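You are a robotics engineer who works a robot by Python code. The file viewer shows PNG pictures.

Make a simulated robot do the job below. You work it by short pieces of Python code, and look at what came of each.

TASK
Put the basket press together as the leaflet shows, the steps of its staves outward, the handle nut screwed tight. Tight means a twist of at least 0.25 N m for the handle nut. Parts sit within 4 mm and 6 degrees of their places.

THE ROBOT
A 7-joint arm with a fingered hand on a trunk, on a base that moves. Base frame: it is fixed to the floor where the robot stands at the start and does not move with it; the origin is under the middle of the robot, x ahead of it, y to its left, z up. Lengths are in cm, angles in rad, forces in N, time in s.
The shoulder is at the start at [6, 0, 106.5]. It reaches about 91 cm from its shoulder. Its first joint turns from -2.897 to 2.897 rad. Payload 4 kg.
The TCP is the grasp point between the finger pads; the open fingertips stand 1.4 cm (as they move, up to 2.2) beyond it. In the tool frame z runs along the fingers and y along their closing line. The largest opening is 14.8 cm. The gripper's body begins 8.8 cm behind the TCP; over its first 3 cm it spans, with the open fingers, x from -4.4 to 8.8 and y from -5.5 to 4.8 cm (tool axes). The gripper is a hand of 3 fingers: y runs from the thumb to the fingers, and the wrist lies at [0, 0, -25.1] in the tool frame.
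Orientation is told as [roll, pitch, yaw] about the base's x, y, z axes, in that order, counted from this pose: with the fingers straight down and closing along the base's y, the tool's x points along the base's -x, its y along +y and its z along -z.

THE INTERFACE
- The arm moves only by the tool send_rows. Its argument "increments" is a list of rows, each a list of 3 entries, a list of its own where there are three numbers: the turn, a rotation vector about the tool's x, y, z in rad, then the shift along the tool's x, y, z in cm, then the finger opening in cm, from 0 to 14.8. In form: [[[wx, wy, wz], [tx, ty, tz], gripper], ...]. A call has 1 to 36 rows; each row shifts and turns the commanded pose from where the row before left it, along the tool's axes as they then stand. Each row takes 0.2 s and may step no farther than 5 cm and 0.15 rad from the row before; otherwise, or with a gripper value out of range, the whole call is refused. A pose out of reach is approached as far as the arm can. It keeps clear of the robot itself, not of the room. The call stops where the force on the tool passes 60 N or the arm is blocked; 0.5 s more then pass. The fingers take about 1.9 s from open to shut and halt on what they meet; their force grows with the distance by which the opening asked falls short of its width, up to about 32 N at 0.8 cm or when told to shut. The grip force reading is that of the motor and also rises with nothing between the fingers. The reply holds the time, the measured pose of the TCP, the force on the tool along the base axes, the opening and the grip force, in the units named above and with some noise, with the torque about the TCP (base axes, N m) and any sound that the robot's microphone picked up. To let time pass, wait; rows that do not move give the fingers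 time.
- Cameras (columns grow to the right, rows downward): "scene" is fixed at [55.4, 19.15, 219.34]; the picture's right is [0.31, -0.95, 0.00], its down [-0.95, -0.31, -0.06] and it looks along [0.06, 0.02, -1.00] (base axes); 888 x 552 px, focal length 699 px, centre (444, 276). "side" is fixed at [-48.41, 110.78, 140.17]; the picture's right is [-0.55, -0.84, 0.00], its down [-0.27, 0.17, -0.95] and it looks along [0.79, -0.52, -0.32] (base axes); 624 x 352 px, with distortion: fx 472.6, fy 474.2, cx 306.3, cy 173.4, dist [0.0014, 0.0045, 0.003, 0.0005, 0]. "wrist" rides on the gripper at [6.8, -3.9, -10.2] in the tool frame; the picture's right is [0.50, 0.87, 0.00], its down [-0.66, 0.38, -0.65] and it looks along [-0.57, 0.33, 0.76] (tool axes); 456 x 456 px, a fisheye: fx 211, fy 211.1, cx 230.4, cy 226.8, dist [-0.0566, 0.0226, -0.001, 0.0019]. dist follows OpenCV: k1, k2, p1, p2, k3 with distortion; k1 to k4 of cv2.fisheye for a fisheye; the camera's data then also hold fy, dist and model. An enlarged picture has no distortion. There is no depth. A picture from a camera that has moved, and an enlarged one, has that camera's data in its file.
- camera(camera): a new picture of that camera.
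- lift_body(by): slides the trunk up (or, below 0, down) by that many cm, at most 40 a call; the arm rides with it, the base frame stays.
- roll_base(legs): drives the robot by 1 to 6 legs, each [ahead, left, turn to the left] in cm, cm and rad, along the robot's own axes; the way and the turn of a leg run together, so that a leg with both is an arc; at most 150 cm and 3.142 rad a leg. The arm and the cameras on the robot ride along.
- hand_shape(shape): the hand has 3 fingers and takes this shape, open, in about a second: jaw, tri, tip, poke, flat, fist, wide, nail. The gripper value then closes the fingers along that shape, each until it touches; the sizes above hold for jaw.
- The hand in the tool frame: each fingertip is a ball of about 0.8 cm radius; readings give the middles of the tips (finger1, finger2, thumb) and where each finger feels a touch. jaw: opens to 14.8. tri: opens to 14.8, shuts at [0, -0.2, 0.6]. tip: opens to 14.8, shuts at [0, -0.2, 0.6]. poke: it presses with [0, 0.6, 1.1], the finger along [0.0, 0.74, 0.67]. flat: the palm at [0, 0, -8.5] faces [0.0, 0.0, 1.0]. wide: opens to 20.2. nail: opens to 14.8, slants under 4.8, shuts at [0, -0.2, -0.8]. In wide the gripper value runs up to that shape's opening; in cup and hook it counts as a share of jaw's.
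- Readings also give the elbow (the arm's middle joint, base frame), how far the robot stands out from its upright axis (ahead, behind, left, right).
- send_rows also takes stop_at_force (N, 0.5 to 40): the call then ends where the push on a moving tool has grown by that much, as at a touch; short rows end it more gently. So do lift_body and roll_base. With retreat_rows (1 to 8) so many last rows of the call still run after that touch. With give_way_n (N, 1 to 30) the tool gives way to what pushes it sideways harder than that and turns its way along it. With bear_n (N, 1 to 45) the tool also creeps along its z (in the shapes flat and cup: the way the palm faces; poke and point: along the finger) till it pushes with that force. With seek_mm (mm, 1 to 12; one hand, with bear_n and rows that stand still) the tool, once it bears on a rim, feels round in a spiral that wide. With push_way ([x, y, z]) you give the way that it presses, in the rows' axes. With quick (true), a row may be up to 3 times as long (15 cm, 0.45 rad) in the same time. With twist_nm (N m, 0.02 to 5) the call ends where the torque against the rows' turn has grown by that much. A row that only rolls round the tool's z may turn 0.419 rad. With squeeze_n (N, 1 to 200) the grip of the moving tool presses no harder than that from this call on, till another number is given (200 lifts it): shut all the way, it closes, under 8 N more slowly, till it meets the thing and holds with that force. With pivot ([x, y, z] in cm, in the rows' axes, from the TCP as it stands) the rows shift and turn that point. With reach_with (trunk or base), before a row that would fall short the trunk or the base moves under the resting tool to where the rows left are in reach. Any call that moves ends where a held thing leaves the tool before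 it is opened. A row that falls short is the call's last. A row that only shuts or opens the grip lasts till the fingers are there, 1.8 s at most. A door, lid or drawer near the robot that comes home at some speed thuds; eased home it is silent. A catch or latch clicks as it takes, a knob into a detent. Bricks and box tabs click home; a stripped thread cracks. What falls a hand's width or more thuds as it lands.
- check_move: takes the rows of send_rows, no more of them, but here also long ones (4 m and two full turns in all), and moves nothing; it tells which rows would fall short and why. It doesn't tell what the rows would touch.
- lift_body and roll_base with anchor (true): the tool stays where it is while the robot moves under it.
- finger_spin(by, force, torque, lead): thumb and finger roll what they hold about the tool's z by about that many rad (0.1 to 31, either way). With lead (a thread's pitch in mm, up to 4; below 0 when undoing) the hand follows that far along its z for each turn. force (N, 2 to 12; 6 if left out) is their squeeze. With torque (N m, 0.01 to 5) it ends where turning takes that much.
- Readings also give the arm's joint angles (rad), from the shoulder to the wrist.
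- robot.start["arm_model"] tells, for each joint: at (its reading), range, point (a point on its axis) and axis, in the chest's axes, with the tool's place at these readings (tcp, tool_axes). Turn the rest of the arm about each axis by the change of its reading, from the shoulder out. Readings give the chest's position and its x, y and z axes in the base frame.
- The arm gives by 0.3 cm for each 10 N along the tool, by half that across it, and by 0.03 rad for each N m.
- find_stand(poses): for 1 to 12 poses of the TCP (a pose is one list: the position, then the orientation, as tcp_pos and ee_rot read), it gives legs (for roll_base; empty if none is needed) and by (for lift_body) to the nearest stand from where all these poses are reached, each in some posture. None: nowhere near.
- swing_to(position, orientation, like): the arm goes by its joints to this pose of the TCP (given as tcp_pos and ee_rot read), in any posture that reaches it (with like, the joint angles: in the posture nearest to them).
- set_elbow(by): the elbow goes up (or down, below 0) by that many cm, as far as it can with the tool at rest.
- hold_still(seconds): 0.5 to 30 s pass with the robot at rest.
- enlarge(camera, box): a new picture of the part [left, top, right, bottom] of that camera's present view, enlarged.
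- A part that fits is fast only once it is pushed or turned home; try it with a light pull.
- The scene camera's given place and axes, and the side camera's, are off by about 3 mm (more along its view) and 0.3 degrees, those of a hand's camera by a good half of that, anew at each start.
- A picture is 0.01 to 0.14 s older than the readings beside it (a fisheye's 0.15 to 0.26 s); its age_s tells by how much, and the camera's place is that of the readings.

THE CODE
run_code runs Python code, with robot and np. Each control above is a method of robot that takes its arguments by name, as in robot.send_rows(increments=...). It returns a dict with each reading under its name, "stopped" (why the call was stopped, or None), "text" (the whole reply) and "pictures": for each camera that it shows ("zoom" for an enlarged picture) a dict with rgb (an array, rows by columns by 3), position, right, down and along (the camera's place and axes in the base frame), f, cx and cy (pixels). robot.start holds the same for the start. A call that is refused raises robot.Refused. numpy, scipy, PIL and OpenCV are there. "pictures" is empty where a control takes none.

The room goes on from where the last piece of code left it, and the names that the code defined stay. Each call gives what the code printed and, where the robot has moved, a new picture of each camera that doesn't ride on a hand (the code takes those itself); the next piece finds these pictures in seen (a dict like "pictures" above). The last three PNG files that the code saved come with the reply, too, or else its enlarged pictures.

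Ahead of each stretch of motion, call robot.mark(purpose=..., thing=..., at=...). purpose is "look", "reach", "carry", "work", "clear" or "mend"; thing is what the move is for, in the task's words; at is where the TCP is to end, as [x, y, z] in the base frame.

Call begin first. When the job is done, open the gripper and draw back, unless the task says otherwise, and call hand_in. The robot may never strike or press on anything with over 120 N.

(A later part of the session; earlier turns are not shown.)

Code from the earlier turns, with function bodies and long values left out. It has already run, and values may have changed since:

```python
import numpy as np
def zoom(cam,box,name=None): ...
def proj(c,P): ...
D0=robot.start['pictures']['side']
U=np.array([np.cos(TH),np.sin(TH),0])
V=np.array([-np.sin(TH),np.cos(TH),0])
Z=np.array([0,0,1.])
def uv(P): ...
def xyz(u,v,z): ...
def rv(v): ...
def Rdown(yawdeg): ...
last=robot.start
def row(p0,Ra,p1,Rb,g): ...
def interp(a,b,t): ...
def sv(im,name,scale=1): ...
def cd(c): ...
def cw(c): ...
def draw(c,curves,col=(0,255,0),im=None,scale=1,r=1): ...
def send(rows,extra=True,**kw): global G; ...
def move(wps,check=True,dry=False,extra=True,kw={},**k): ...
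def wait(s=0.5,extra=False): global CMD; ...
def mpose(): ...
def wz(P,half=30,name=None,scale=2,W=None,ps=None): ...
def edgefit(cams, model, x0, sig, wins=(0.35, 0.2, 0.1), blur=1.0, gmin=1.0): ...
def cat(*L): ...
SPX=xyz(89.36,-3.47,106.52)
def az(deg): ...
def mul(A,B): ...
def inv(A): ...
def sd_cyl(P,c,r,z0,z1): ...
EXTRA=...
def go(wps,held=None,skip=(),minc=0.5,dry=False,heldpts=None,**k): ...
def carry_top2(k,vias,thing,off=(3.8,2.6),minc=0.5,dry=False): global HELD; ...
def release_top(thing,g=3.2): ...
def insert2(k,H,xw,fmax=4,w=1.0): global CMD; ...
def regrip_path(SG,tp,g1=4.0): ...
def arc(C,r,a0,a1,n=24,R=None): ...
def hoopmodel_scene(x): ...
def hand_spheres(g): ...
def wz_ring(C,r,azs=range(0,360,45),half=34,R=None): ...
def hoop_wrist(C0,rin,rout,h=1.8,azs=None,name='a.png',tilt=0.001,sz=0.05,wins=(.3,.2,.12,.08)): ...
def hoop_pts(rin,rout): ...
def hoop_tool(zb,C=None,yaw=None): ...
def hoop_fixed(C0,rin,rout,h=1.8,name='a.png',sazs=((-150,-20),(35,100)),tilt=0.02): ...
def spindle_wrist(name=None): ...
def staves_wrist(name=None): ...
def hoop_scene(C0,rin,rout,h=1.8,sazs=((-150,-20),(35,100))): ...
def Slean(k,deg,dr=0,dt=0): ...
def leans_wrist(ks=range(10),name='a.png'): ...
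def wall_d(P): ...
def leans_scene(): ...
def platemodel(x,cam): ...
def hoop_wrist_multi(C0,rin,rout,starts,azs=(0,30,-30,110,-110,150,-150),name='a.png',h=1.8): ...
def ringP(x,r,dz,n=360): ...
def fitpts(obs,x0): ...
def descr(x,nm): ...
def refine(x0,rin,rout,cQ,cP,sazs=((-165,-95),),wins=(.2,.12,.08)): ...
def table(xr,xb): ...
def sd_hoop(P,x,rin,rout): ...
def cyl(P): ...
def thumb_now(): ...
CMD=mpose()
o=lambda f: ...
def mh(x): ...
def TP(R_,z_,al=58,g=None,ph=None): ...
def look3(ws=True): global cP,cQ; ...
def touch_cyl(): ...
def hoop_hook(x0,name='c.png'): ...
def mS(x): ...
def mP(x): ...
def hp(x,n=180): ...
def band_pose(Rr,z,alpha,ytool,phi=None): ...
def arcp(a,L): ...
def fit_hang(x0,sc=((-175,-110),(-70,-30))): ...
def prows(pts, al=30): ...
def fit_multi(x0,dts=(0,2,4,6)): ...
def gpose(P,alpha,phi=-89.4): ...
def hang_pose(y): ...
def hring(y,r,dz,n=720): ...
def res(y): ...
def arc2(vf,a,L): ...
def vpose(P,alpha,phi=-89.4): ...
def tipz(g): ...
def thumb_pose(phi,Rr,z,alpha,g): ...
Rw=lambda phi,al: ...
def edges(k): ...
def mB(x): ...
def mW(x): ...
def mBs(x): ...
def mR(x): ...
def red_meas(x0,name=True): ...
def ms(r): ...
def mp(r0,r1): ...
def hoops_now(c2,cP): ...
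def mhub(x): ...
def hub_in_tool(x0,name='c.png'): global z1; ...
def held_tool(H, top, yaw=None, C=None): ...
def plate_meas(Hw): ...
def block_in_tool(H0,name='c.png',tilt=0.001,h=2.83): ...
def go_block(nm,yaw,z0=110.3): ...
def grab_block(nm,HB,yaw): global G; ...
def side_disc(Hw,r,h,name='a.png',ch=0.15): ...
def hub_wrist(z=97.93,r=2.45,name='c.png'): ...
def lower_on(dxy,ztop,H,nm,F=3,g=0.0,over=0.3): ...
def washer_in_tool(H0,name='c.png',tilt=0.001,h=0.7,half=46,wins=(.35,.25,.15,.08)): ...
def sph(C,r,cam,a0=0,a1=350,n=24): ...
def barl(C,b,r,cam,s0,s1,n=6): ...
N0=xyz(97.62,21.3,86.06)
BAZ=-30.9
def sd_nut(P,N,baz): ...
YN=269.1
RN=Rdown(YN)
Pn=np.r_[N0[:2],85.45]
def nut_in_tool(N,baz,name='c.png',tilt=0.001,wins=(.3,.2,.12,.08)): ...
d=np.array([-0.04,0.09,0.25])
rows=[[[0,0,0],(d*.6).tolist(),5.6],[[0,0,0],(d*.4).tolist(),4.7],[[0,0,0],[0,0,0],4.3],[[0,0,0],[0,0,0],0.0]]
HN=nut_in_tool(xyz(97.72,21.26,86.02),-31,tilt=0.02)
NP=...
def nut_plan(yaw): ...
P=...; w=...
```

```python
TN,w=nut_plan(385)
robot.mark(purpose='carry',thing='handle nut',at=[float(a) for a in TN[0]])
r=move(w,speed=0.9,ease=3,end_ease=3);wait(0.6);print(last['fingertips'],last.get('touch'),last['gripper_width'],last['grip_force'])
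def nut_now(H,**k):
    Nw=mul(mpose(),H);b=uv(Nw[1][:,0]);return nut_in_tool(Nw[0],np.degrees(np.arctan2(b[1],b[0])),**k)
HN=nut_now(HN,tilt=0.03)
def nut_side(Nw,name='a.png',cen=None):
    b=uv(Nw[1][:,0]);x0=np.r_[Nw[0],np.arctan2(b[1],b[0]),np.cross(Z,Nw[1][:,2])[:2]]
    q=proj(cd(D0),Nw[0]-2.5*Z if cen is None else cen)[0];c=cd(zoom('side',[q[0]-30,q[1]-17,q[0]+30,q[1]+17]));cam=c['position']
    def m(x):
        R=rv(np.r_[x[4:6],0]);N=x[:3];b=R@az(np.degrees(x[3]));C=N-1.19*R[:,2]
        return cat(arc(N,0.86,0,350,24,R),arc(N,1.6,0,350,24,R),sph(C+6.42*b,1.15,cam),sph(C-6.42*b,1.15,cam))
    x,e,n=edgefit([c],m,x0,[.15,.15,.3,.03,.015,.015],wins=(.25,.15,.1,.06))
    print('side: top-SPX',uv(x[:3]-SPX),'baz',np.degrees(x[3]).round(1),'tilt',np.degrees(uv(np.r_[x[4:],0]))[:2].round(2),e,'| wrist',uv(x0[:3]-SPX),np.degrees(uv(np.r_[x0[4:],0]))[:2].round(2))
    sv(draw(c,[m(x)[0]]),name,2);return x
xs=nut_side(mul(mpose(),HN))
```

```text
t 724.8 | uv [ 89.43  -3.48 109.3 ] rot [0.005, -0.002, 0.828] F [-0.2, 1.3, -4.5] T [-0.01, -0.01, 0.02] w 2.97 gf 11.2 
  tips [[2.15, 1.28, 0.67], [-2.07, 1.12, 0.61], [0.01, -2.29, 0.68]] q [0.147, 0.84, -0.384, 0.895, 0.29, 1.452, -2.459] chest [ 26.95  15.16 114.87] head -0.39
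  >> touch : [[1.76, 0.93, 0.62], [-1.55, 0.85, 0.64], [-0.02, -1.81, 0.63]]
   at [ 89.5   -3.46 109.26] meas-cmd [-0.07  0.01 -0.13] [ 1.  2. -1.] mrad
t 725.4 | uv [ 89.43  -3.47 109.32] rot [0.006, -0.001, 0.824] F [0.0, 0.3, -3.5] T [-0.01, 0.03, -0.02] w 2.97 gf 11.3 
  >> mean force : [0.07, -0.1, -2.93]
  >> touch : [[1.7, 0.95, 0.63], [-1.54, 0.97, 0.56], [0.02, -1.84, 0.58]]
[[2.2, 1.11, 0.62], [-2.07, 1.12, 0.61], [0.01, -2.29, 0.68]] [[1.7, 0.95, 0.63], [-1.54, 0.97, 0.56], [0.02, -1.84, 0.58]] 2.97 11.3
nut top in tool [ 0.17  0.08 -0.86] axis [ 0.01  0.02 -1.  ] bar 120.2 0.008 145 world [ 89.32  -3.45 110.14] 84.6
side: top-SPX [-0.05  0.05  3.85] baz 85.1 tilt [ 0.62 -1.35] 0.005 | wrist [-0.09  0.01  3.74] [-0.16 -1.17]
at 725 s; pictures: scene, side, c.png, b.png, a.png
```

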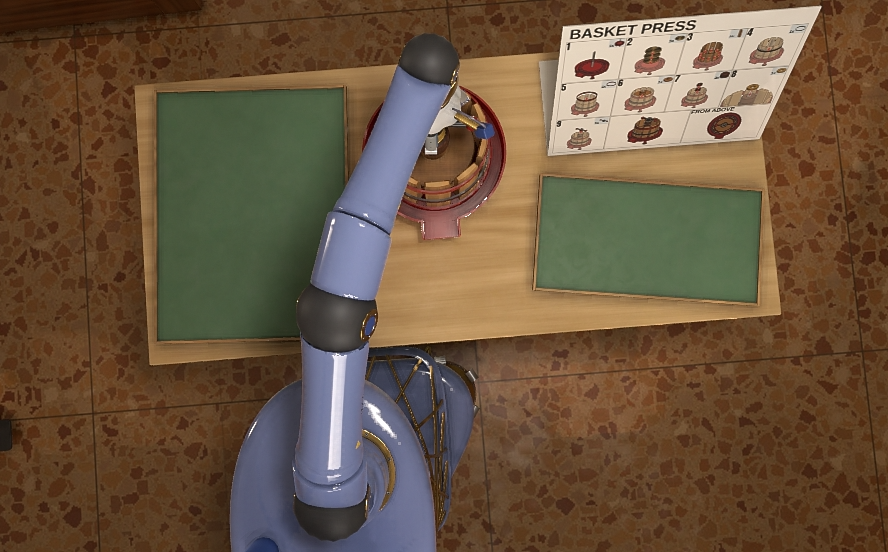

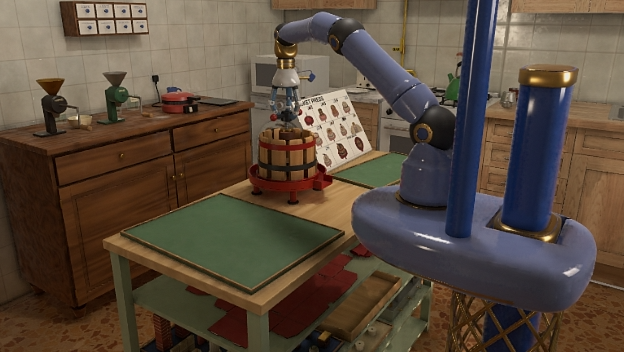

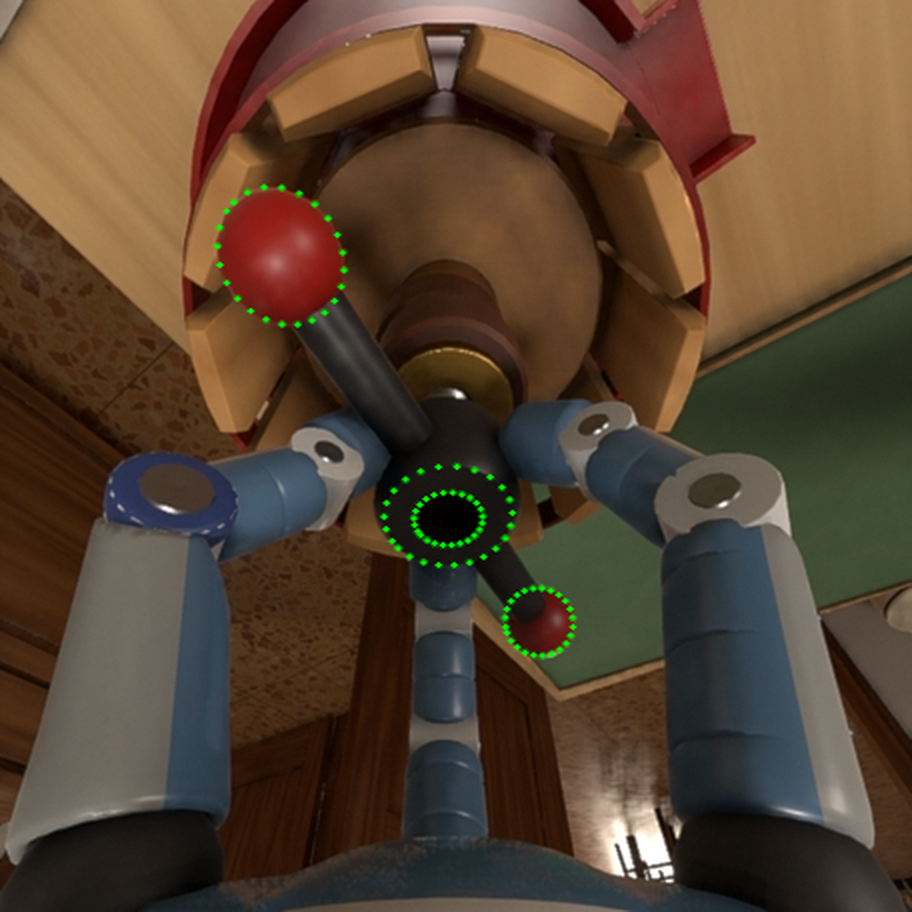

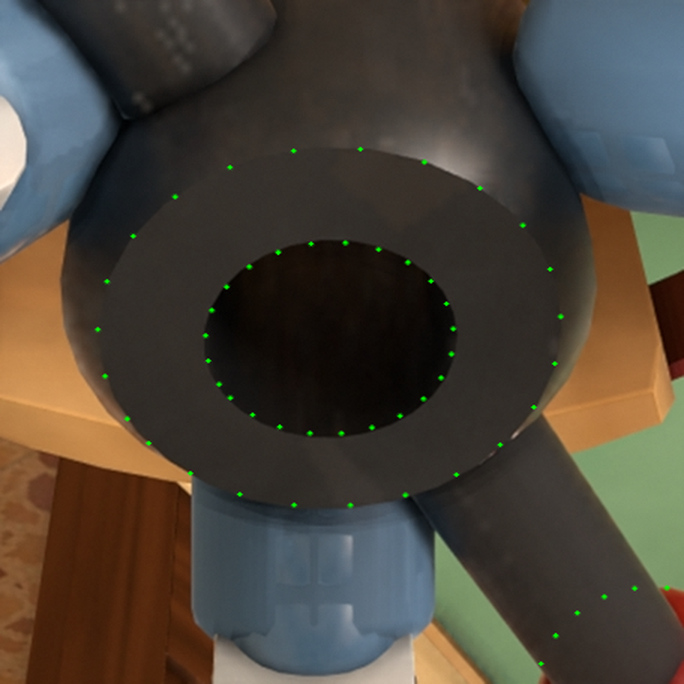

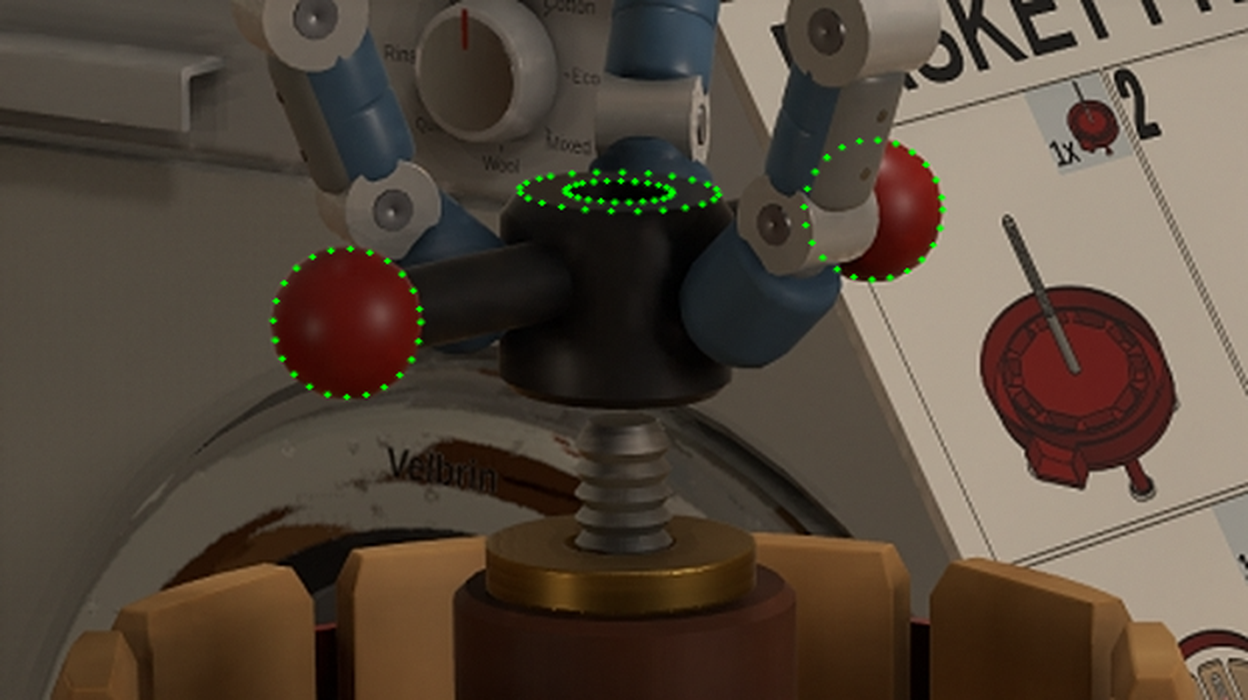

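```python
p,R=CMD;R1=Rdown(385);p1=p-0.03*V+0.01*U
robot.mark(purpose='carry',thing='handle nut',at=[float(a) for a in p1-1.2*Z])
rows=[row(p,R,p1-0.3*Z,R1,0.0)]+[[[0,0,0],[0,0,0.25],0.0]]*8
r=send(rows,stop_at_force=5);wait(0.5);print(last['fingertips'],last.get('touch'),last['gripper_width'],last['grip_force'],last.get('sound'))
HN=nut_now(HN,tilt=0.03);xs=nut_side(mul(mpose(),HN))
try: print(robot.check_move(increments=[[[0,0,0.415],[0,0,0],0.0]]*13,pivot=[0.16,0.06,0])['text'])
except Exception as e: print('pivot',e);print(robot.check_move(increments=[[[0,0,0.415],[0,0,0],0.0]]*13)['text'])
```

```text
t 727.1 | uv [ 89.49  -3.52 108.36] rot [0.004, 0.001, 0.823] F [-0.4, -3.1, -1.0] T [-0.05, 0.02, 0.01] w 3.02 gf 10.9 | STOP: stopped in row 6: the force on the tool changed by as much as was asked; the commanded pose now lies on the row's line, as far along as the tool got
  tips [[2.2, 1.11, 0.62], [-1.94, 1.11, 0.5], [0.01, -2.29, 0.68]] q [0.143, 0.841, -0.38, 0.922, 0.286, 1.424, -2.457] chest [ 26.91  15.14 114.86] head -0.39
  >> touch : [[1.8, 0.92, 0.63], [-1.5, 0.83, 0.52], [-0.04, -1.78, 0.62]]
t 727.6 | uv [ 89.49  -3.53 108.36] rot [0.004, 0.001, 0.823] F [-2.5, -3.1, -1.3] T [-0.05, 0.01, -0.01] w 3.01 gf 10.9 
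  >> mean force : [-1.59, -2.83, -2.04]
  >> touch : [[1.78, 0.93, 0.64], [-1.46, 0.89, 0.49], [0.0, -1.89, 0.56]]
[[2.2, 1.11, 0.62], [-1.95, 1.1, 0.57], [0.01, -2.29, 0.68]] [[1.78, 0.93, 0.64], [-1.46, 0.89, 0.49], [0.0, -1.89, 0.56]] 3.01 10.9 None
nut top in tool [ 0.18  0.06 -0.87] axis [-0.01  0.01 -1.  ] bar 119.6 0.008 144 world [ 89.33  -3.53 109.27] 85.2
side: top-SPX [-0.03 -0.01  2.9 ] baz 85.7 tilt [0.05 0.16] 0.003 | wrist [-0.07 -0.07  2.87] [-0.68  0.22]
every row is in reach
fingertips at the last pose, as now bent (base frame): [[83.1, 28.8, 107.6], [82.6, 32.8, 107.7], [86.2, 31.4, 107.6]]
at 728 s; pictures: scene, side, c.png, b.png, a.png
```

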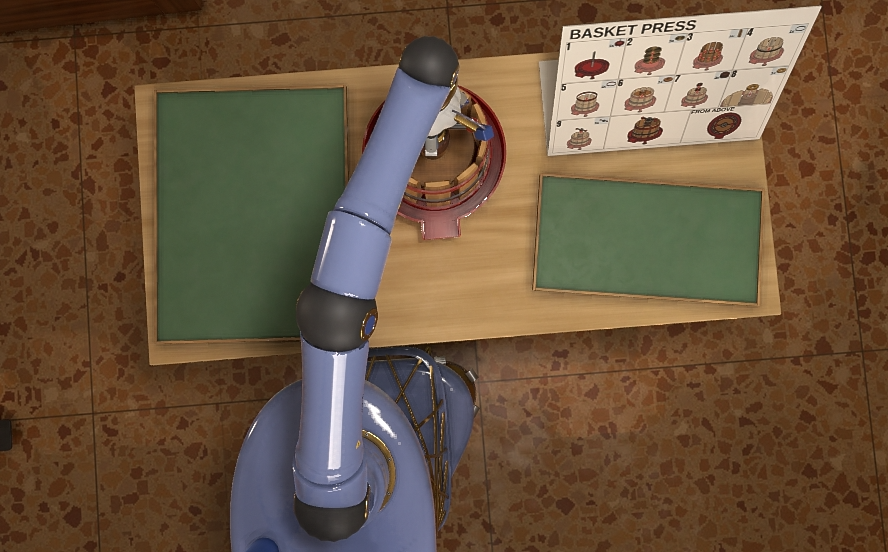

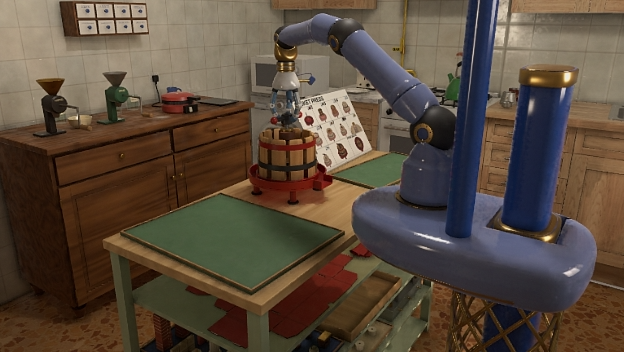

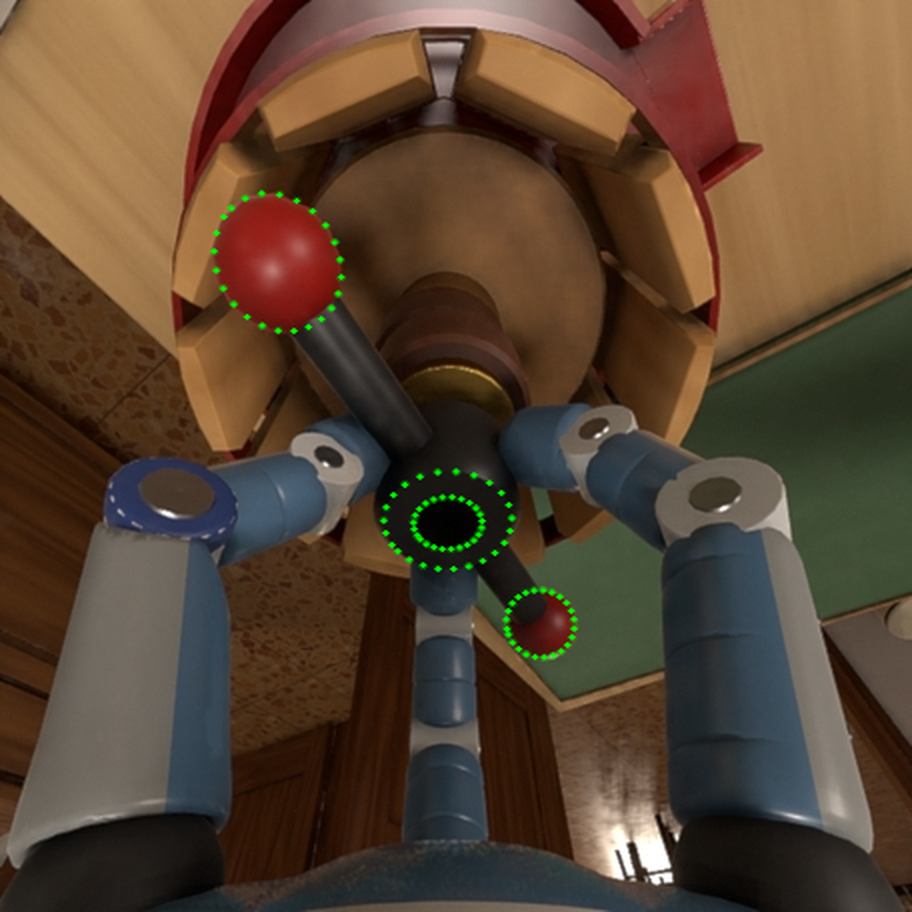

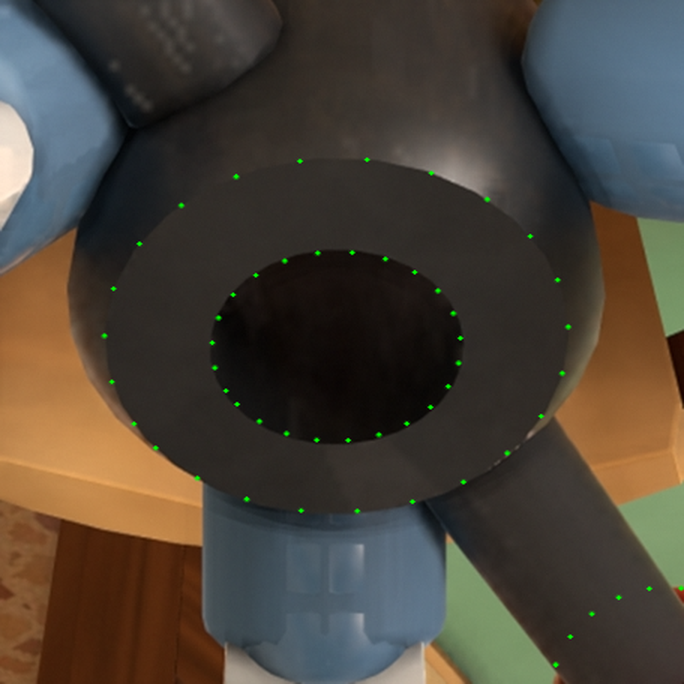

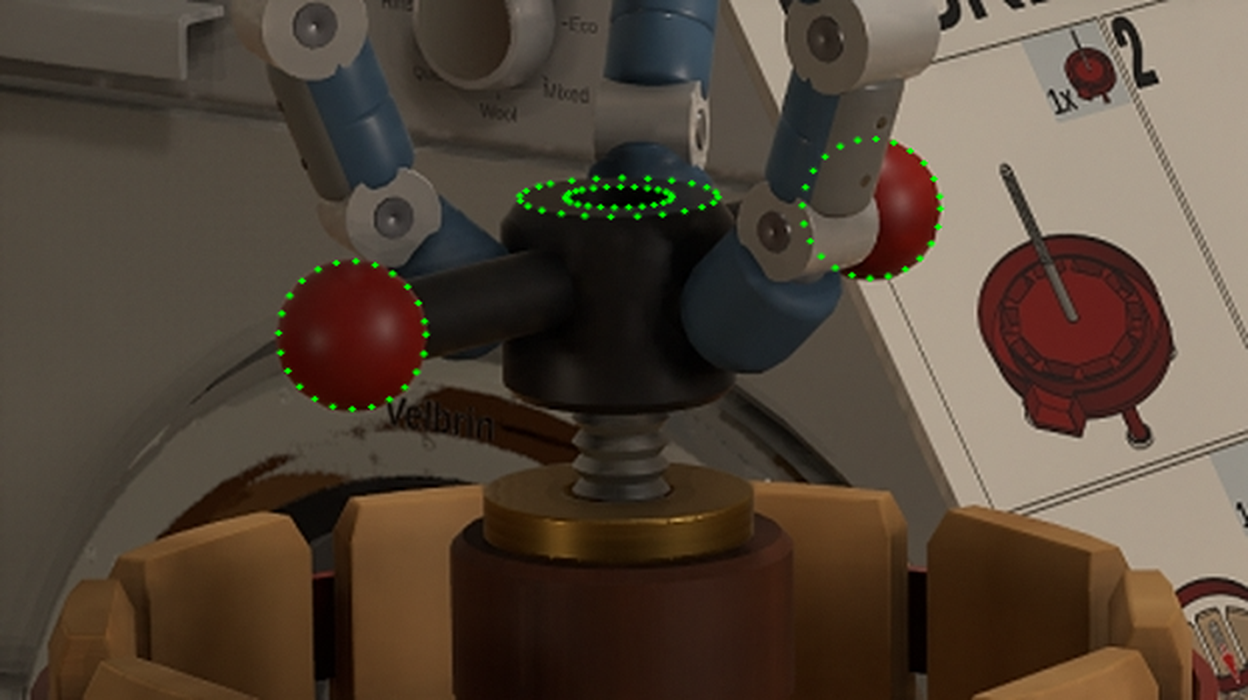

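```python
def turn(n,step=0.41,piv=(0.17,0.06,0),pre=None,**kw):
    global CMD
    rows=([pre] if pre else [])+[[[0,0,step],[0,0,0],0.0]]*n
    z0=mpose()[0][2];q0=last['joint angles'][6]
    r=send(rows,pivot=list(piv),**kw);CMD=mpose()
    print('turned',round(last['joint angles'][6]-q0,2),'dz',round(mpose()[0][2]-z0,2),'| tips',last['fingertips'],last.get('touch'))
    print([l for l in last['text'].split('\n') if not any(l.startswith(k) for k in ('time_s','tcp_pos','ee_rot','contact_force','ft_torque','gripper_w','grip_f','shape','fingertips','touch','joint','elbow','trunk','robot x','stands','chest'))])
    return r
robot.mark(purpose='work',thing='handle nut',at=[float(a) for a in CMD[0]-0.4*Z])
d=CMD[1].T@np.array([-0.03,-0.06,0.0])
r=turn(6,pre=[[0,0,0.1],[float(d[0]),float(d[1]),0.05],0.0],bear_n=3,twist_nm=0.18)
T=mpose();HN=nut_now(HN,tilt=0.03);xs=nut_side(mul(mpose(),HN),cen=np.r_[SPX[:2],106.5])
```

```text
t 729.5 | uv [ 89.38  -3.62 108.24] rot [0.005, 0.004, -1.733] F [1.7, 0.3, -2.0] T [0.02, 0.0, 0.05] w 3.02 gf 10.8 
  tips [[2.13, 1.3, 0.52], [-1.98, 1.15, 0.61], [0.01, -2.29, 0.68]] q [-0.01, 0.901, -0.747, 0.953, 0.569, 1.459, -0.033] chest [ 26.95  15.17 114.87] head -0.39
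  >> touch : [[1.63, 1.07, 0.66], [-1.65, 0.81, 0.57], [0.01, -1.8, 0.58]]
turned 2.42 dz -0.11 | tips [[2.13, 1.3, 0.52], [-1.98, 1.15, 0.61], [0.01, -2.29, 0.68]] [[1.63, 1.07, 0.66], [-1.65, 0.81, 0.57], [0.01, -1.8, 0.58]]
[]
nut top in tool [ 0.12  0.09 -0.89] axis [ 0.    0.02 -1.  ] bar 120.7 0.008 149 world [ 89.52  -3.48 109.18] -62.5
side: top-SPX [ 0.05 -0.11  2.73] baz -62.4 tilt [-0.46  1.  ] 0.007 | wrist [ 0.11 -0.02  2.78] [0.45 0.49]
at 729 s; pictures: scene, side, c.png, b.png, a.png
```

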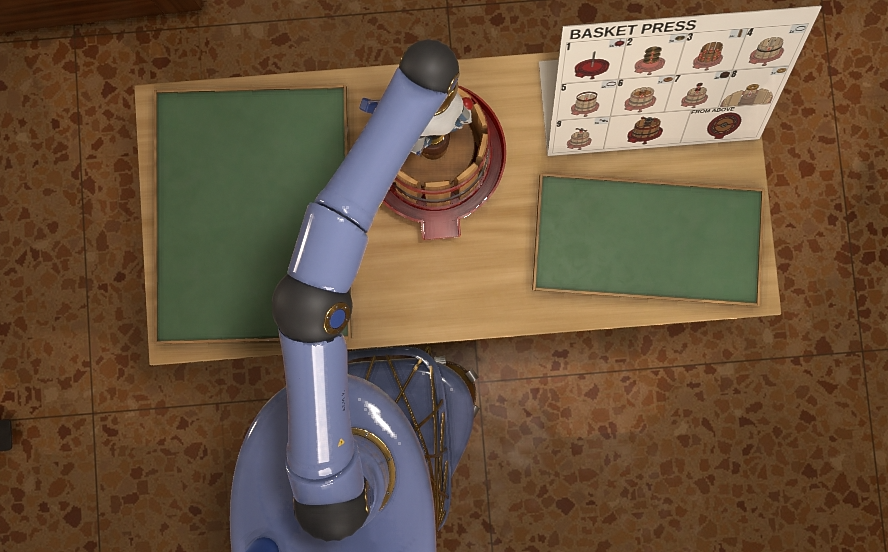

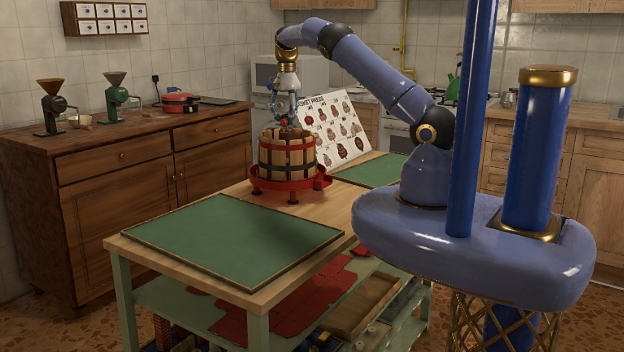

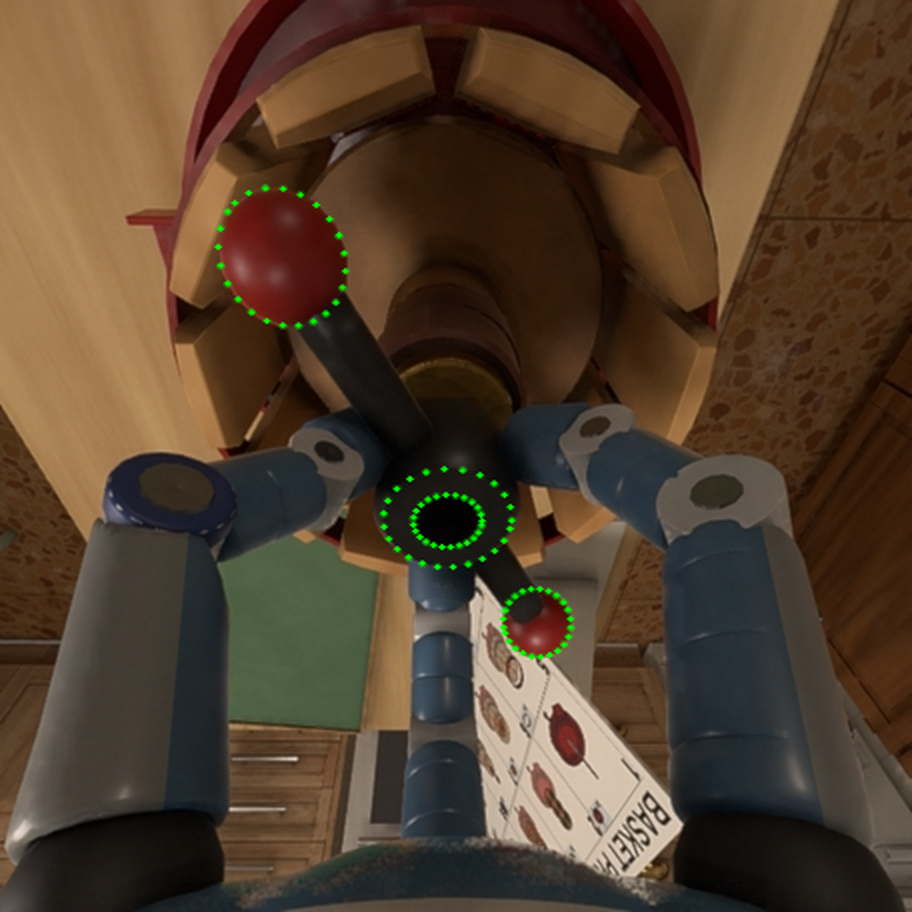

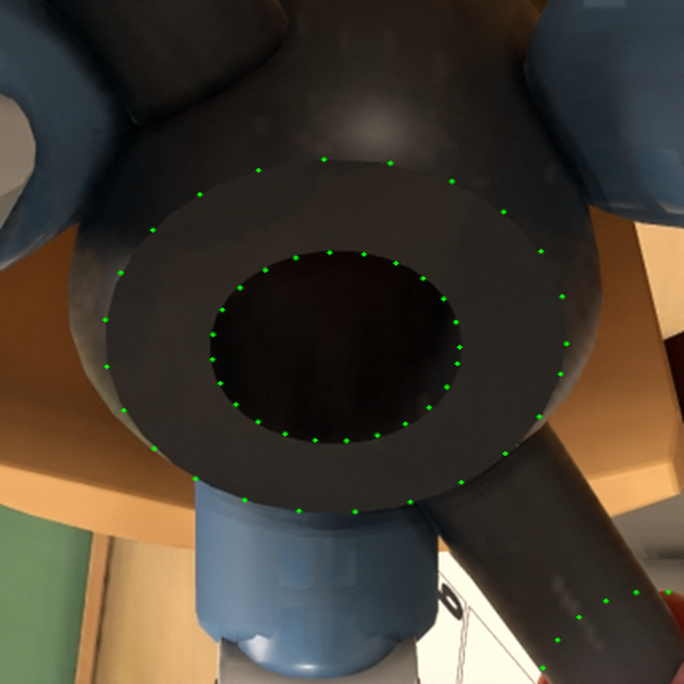

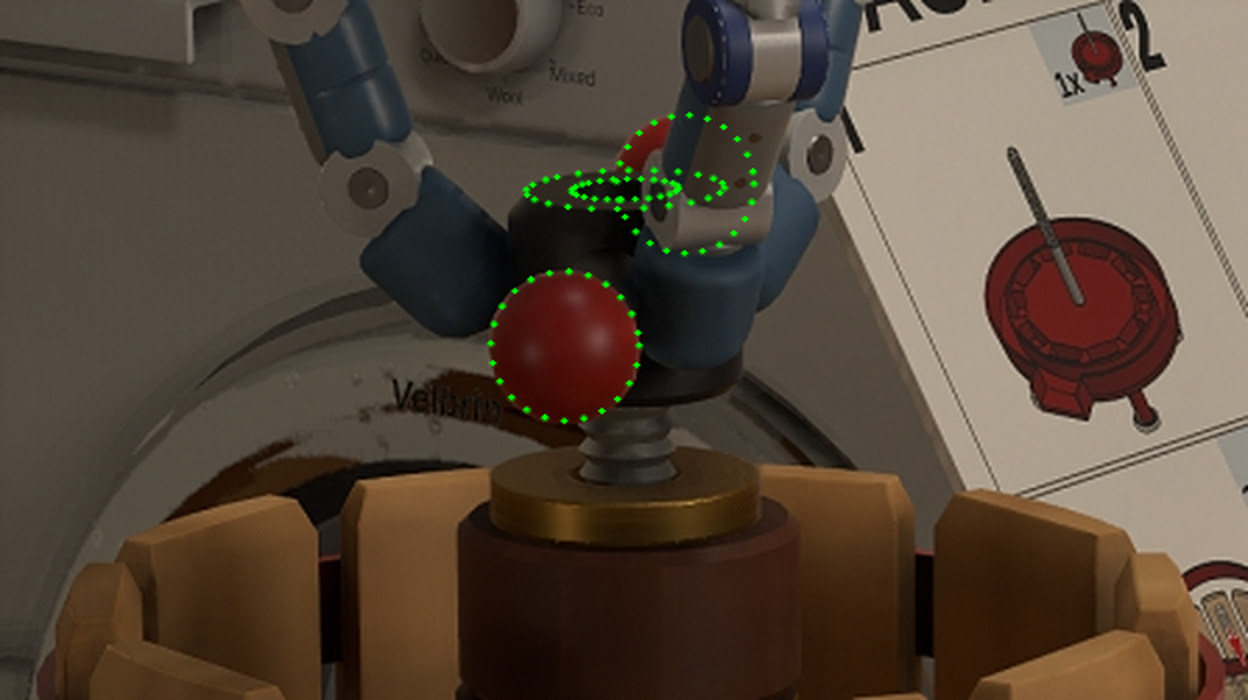

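```python
r=turn(7,bear_n=5,twist_nm=0.18);wait(0.5)
T=mpose();HN=nut_now(HN,tilt=0.03);xs=nut_side(mul(mpose(),HN),cen=np.r_[SPX[:2],106.5])
```

```text
t 731.4 | uv [ 89.43  -3.35 107.98] rot [-0.003, 0.002, 1.679] F [1.5, -2.9, 0.3] T [-0.03, -0.01, 0.05] w 3.06 gf 11.0 
  tips [[2.22, 1.26, 0.58], [-1.89, 1.11, 0.47], [0.01, -2.29, 0.68]] q [-0.117, 1.023, -1.1, 0.942, 0.864, 1.56, 2.733] chest [ 26.91  15.14 114.87] head -0.39
  >> touch : [[1.81, 0.86, 0.48], [-1.51, 0.84, 0.57], [0.09, -1.78, 0.66]]
turned 2.77 dz -0.28 | tips [[2.22, 1.26, 0.58], [-1.89, 1.11, 0.47], [0.01, -2.29, 0.68]] [[1.81, 0.86, 0.48], [-1.51, 0.84, 0.57], [0.09, -1.78, 0.66]]
[]
t 731.9 | uv [ 89.43  -3.35 107.98] rot [-0.003, 0.002, 1.679] F [1.4, -2.4, 0.0] T [-0.04, 0.03, 0.03] w 3.1 gf 11.4 
  >> mean force : [0.91, -2.78, 0.07]
  >> touch : [[1.79, 0.85, 0.61], [-1.54, 0.75, 0.49], [0.03, -1.76, 0.66]]
nut top in tool [ 0.19  0.06 -0.9 ] axis [ 0.   -0.01 -1.  ] bar 118.2 0.008 148 world [ 89.33  -3.52 108.91] 135.5
side: top-SPX [-0.03  0.03  2.57] baz 135.3 tilt [0.13 0.17] 0.006 | wrist [-0.08 -0.06  2.51] [0.11 0.17]
at 732 s; pictures: scene, side, c.png, b.png, a.png
```

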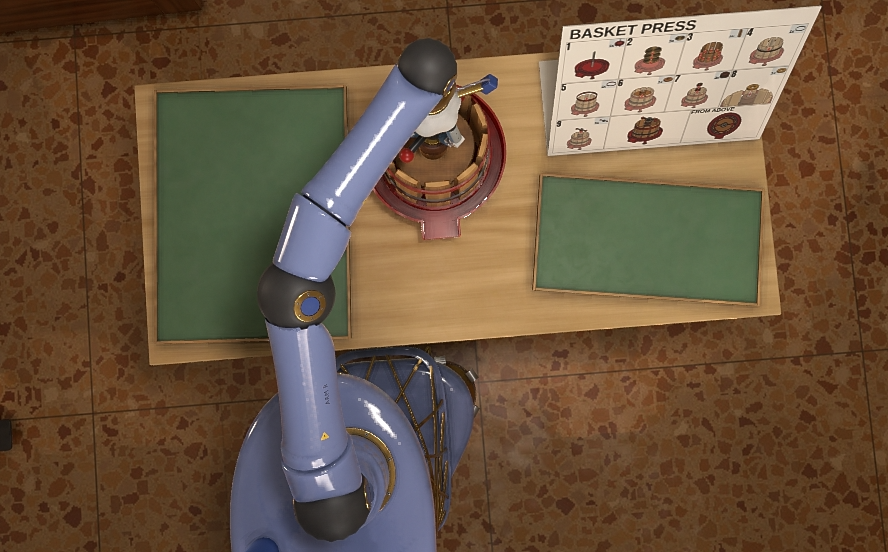

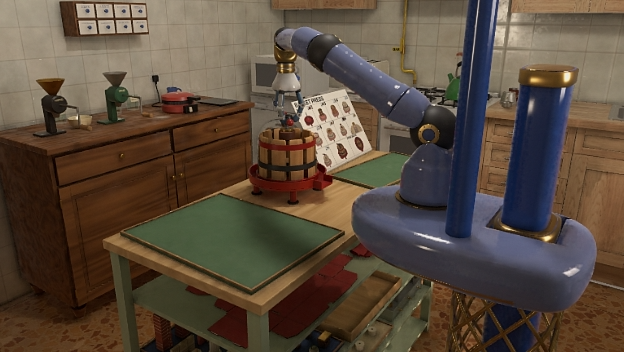

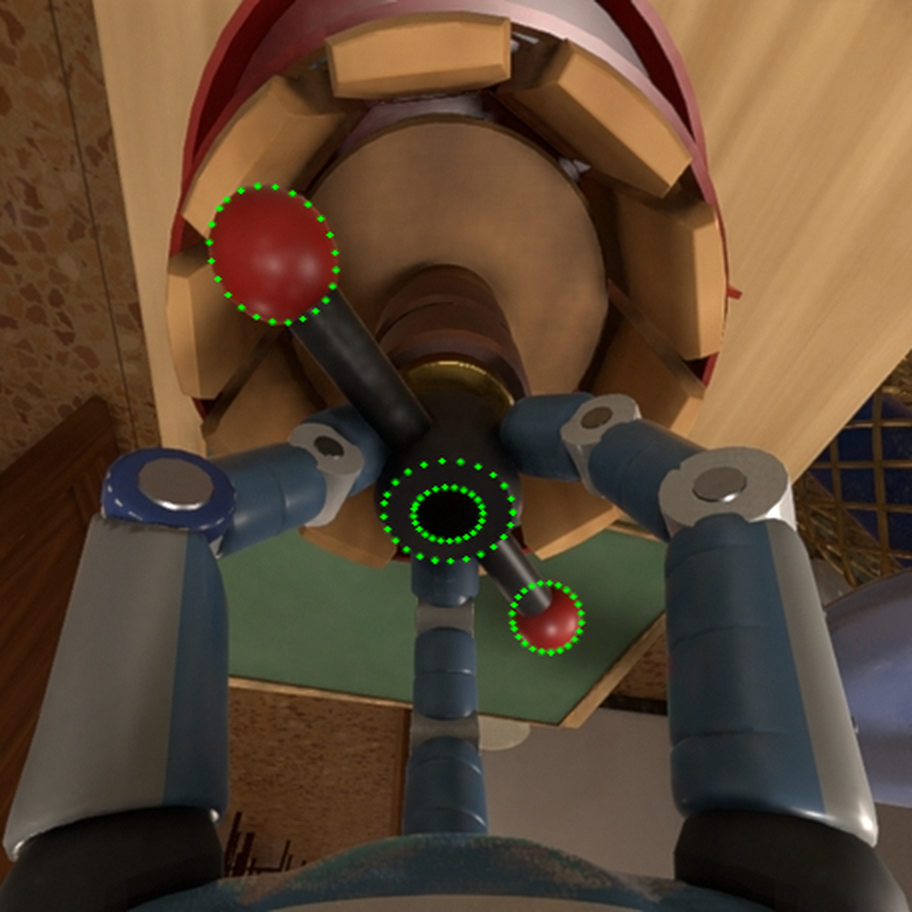

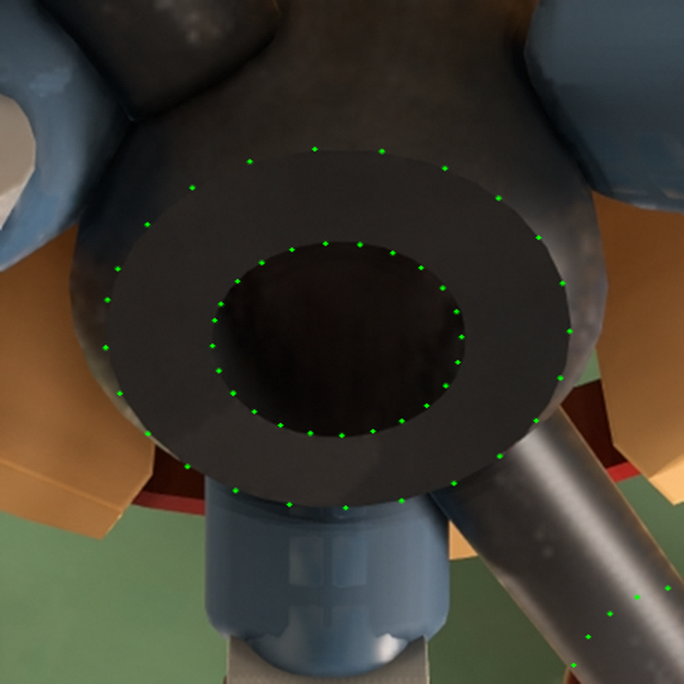

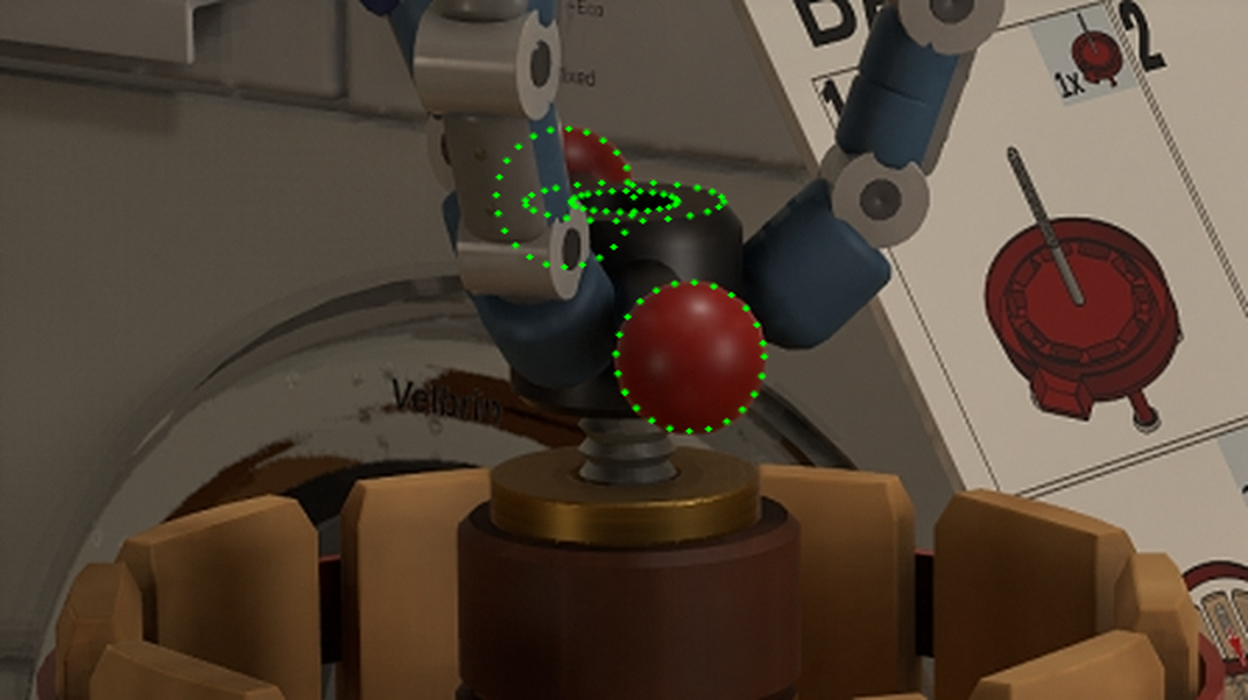

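```python
SPK=xyz(89.42,-3.53,0)
def yaw_now():
    y=uv(mpose()[1][:,1]);return np.degrees(np.arctan2(y[1],y[0]))-90
def wind_back(back,baz,lift=2.7,g=5.6):
    # open, rise over the bar, roll back to a yaw at which one finger is square to the bar
    global CMD
    p,R=CMD;y0=yaw_now();y1=y0+back;y1+=((baz-y1+30)%60)-30
    p1=np.r_[SPK[:2],p[2]+lift];Ra=Rdown(y0+2)
    rows=[[[0,0,0],[0,0,0],g],row(p,R,0.5*(p+p1)+0.25*Z,Rdown(y0),g),row(0.5*(p+p1)+0.25*Z,Rdown(y0),p1,Ra,g)]
    A=np.radians(y1-y0-2);n=int(np.ceil((A-0.44)/0.417));st=[0.22]+[(A-0.44)/n]*n+[0.22]
    rows+=[[[0,0,-s],[0,0,0],g] for s in st]
    r=send(rows);print('yaw',round(y0,1),'->',round(y1,1),'now',round(yaw_now(),1));return y1
print(yaw_now())
robot.mark(purpose='reach',thing='handle nut',at=[float(a) for a in np.r_[SPK[:2],108.0]])
Nw=mul(mpose(),HN);y1=wind_back(300,135.4)
HN=nut_in_tool(Nw[0],135.4,tilt=0.01);xs=nut_side(mul(mpose(),HN),cen=np.r_[SPX[:2],106.5])
```

```text
73.70103808209626
t 737.3 | uv [ 89.6   -3.57 110.45] rot [0.0, 0.001, 0.666] F [0.1, 0.8, -0.2] T [0.05, -0.04, 0.03] w 5.73 gf 0.0 
  tips [[3.19, 1.8, 0.6], [-3.18, 1.71, 0.62], [-0.05, -3.59, 0.54]] q [0.204, 0.829, -0.255, 0.852, 0.188, 1.478, -2.25] chest [ 26.91  15.16 114.85] head -0.39
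   at [ 89.62  -3.51 110.59] meas-cmd [ 0.2   0.02 -0.12] [0. 0. 6.] mrad
yaw 73.7 -> 375.4 now 15.8
nut top in tool [0.22 0.11 1.61] axis [-0. -0. -1.] bar 61.0 0.01 137 world [ 89.38  -3.46 108.98] 134.8
side: top-SPX [-0.02  0.01  2.56] baz 134.7 tilt [0.19 0.08] 0.004 | wrist [-0.03 -0.    2.57] [0.05 0.07]
at 737 s; pictures: scene, side, c.png, b.png, a.png
```

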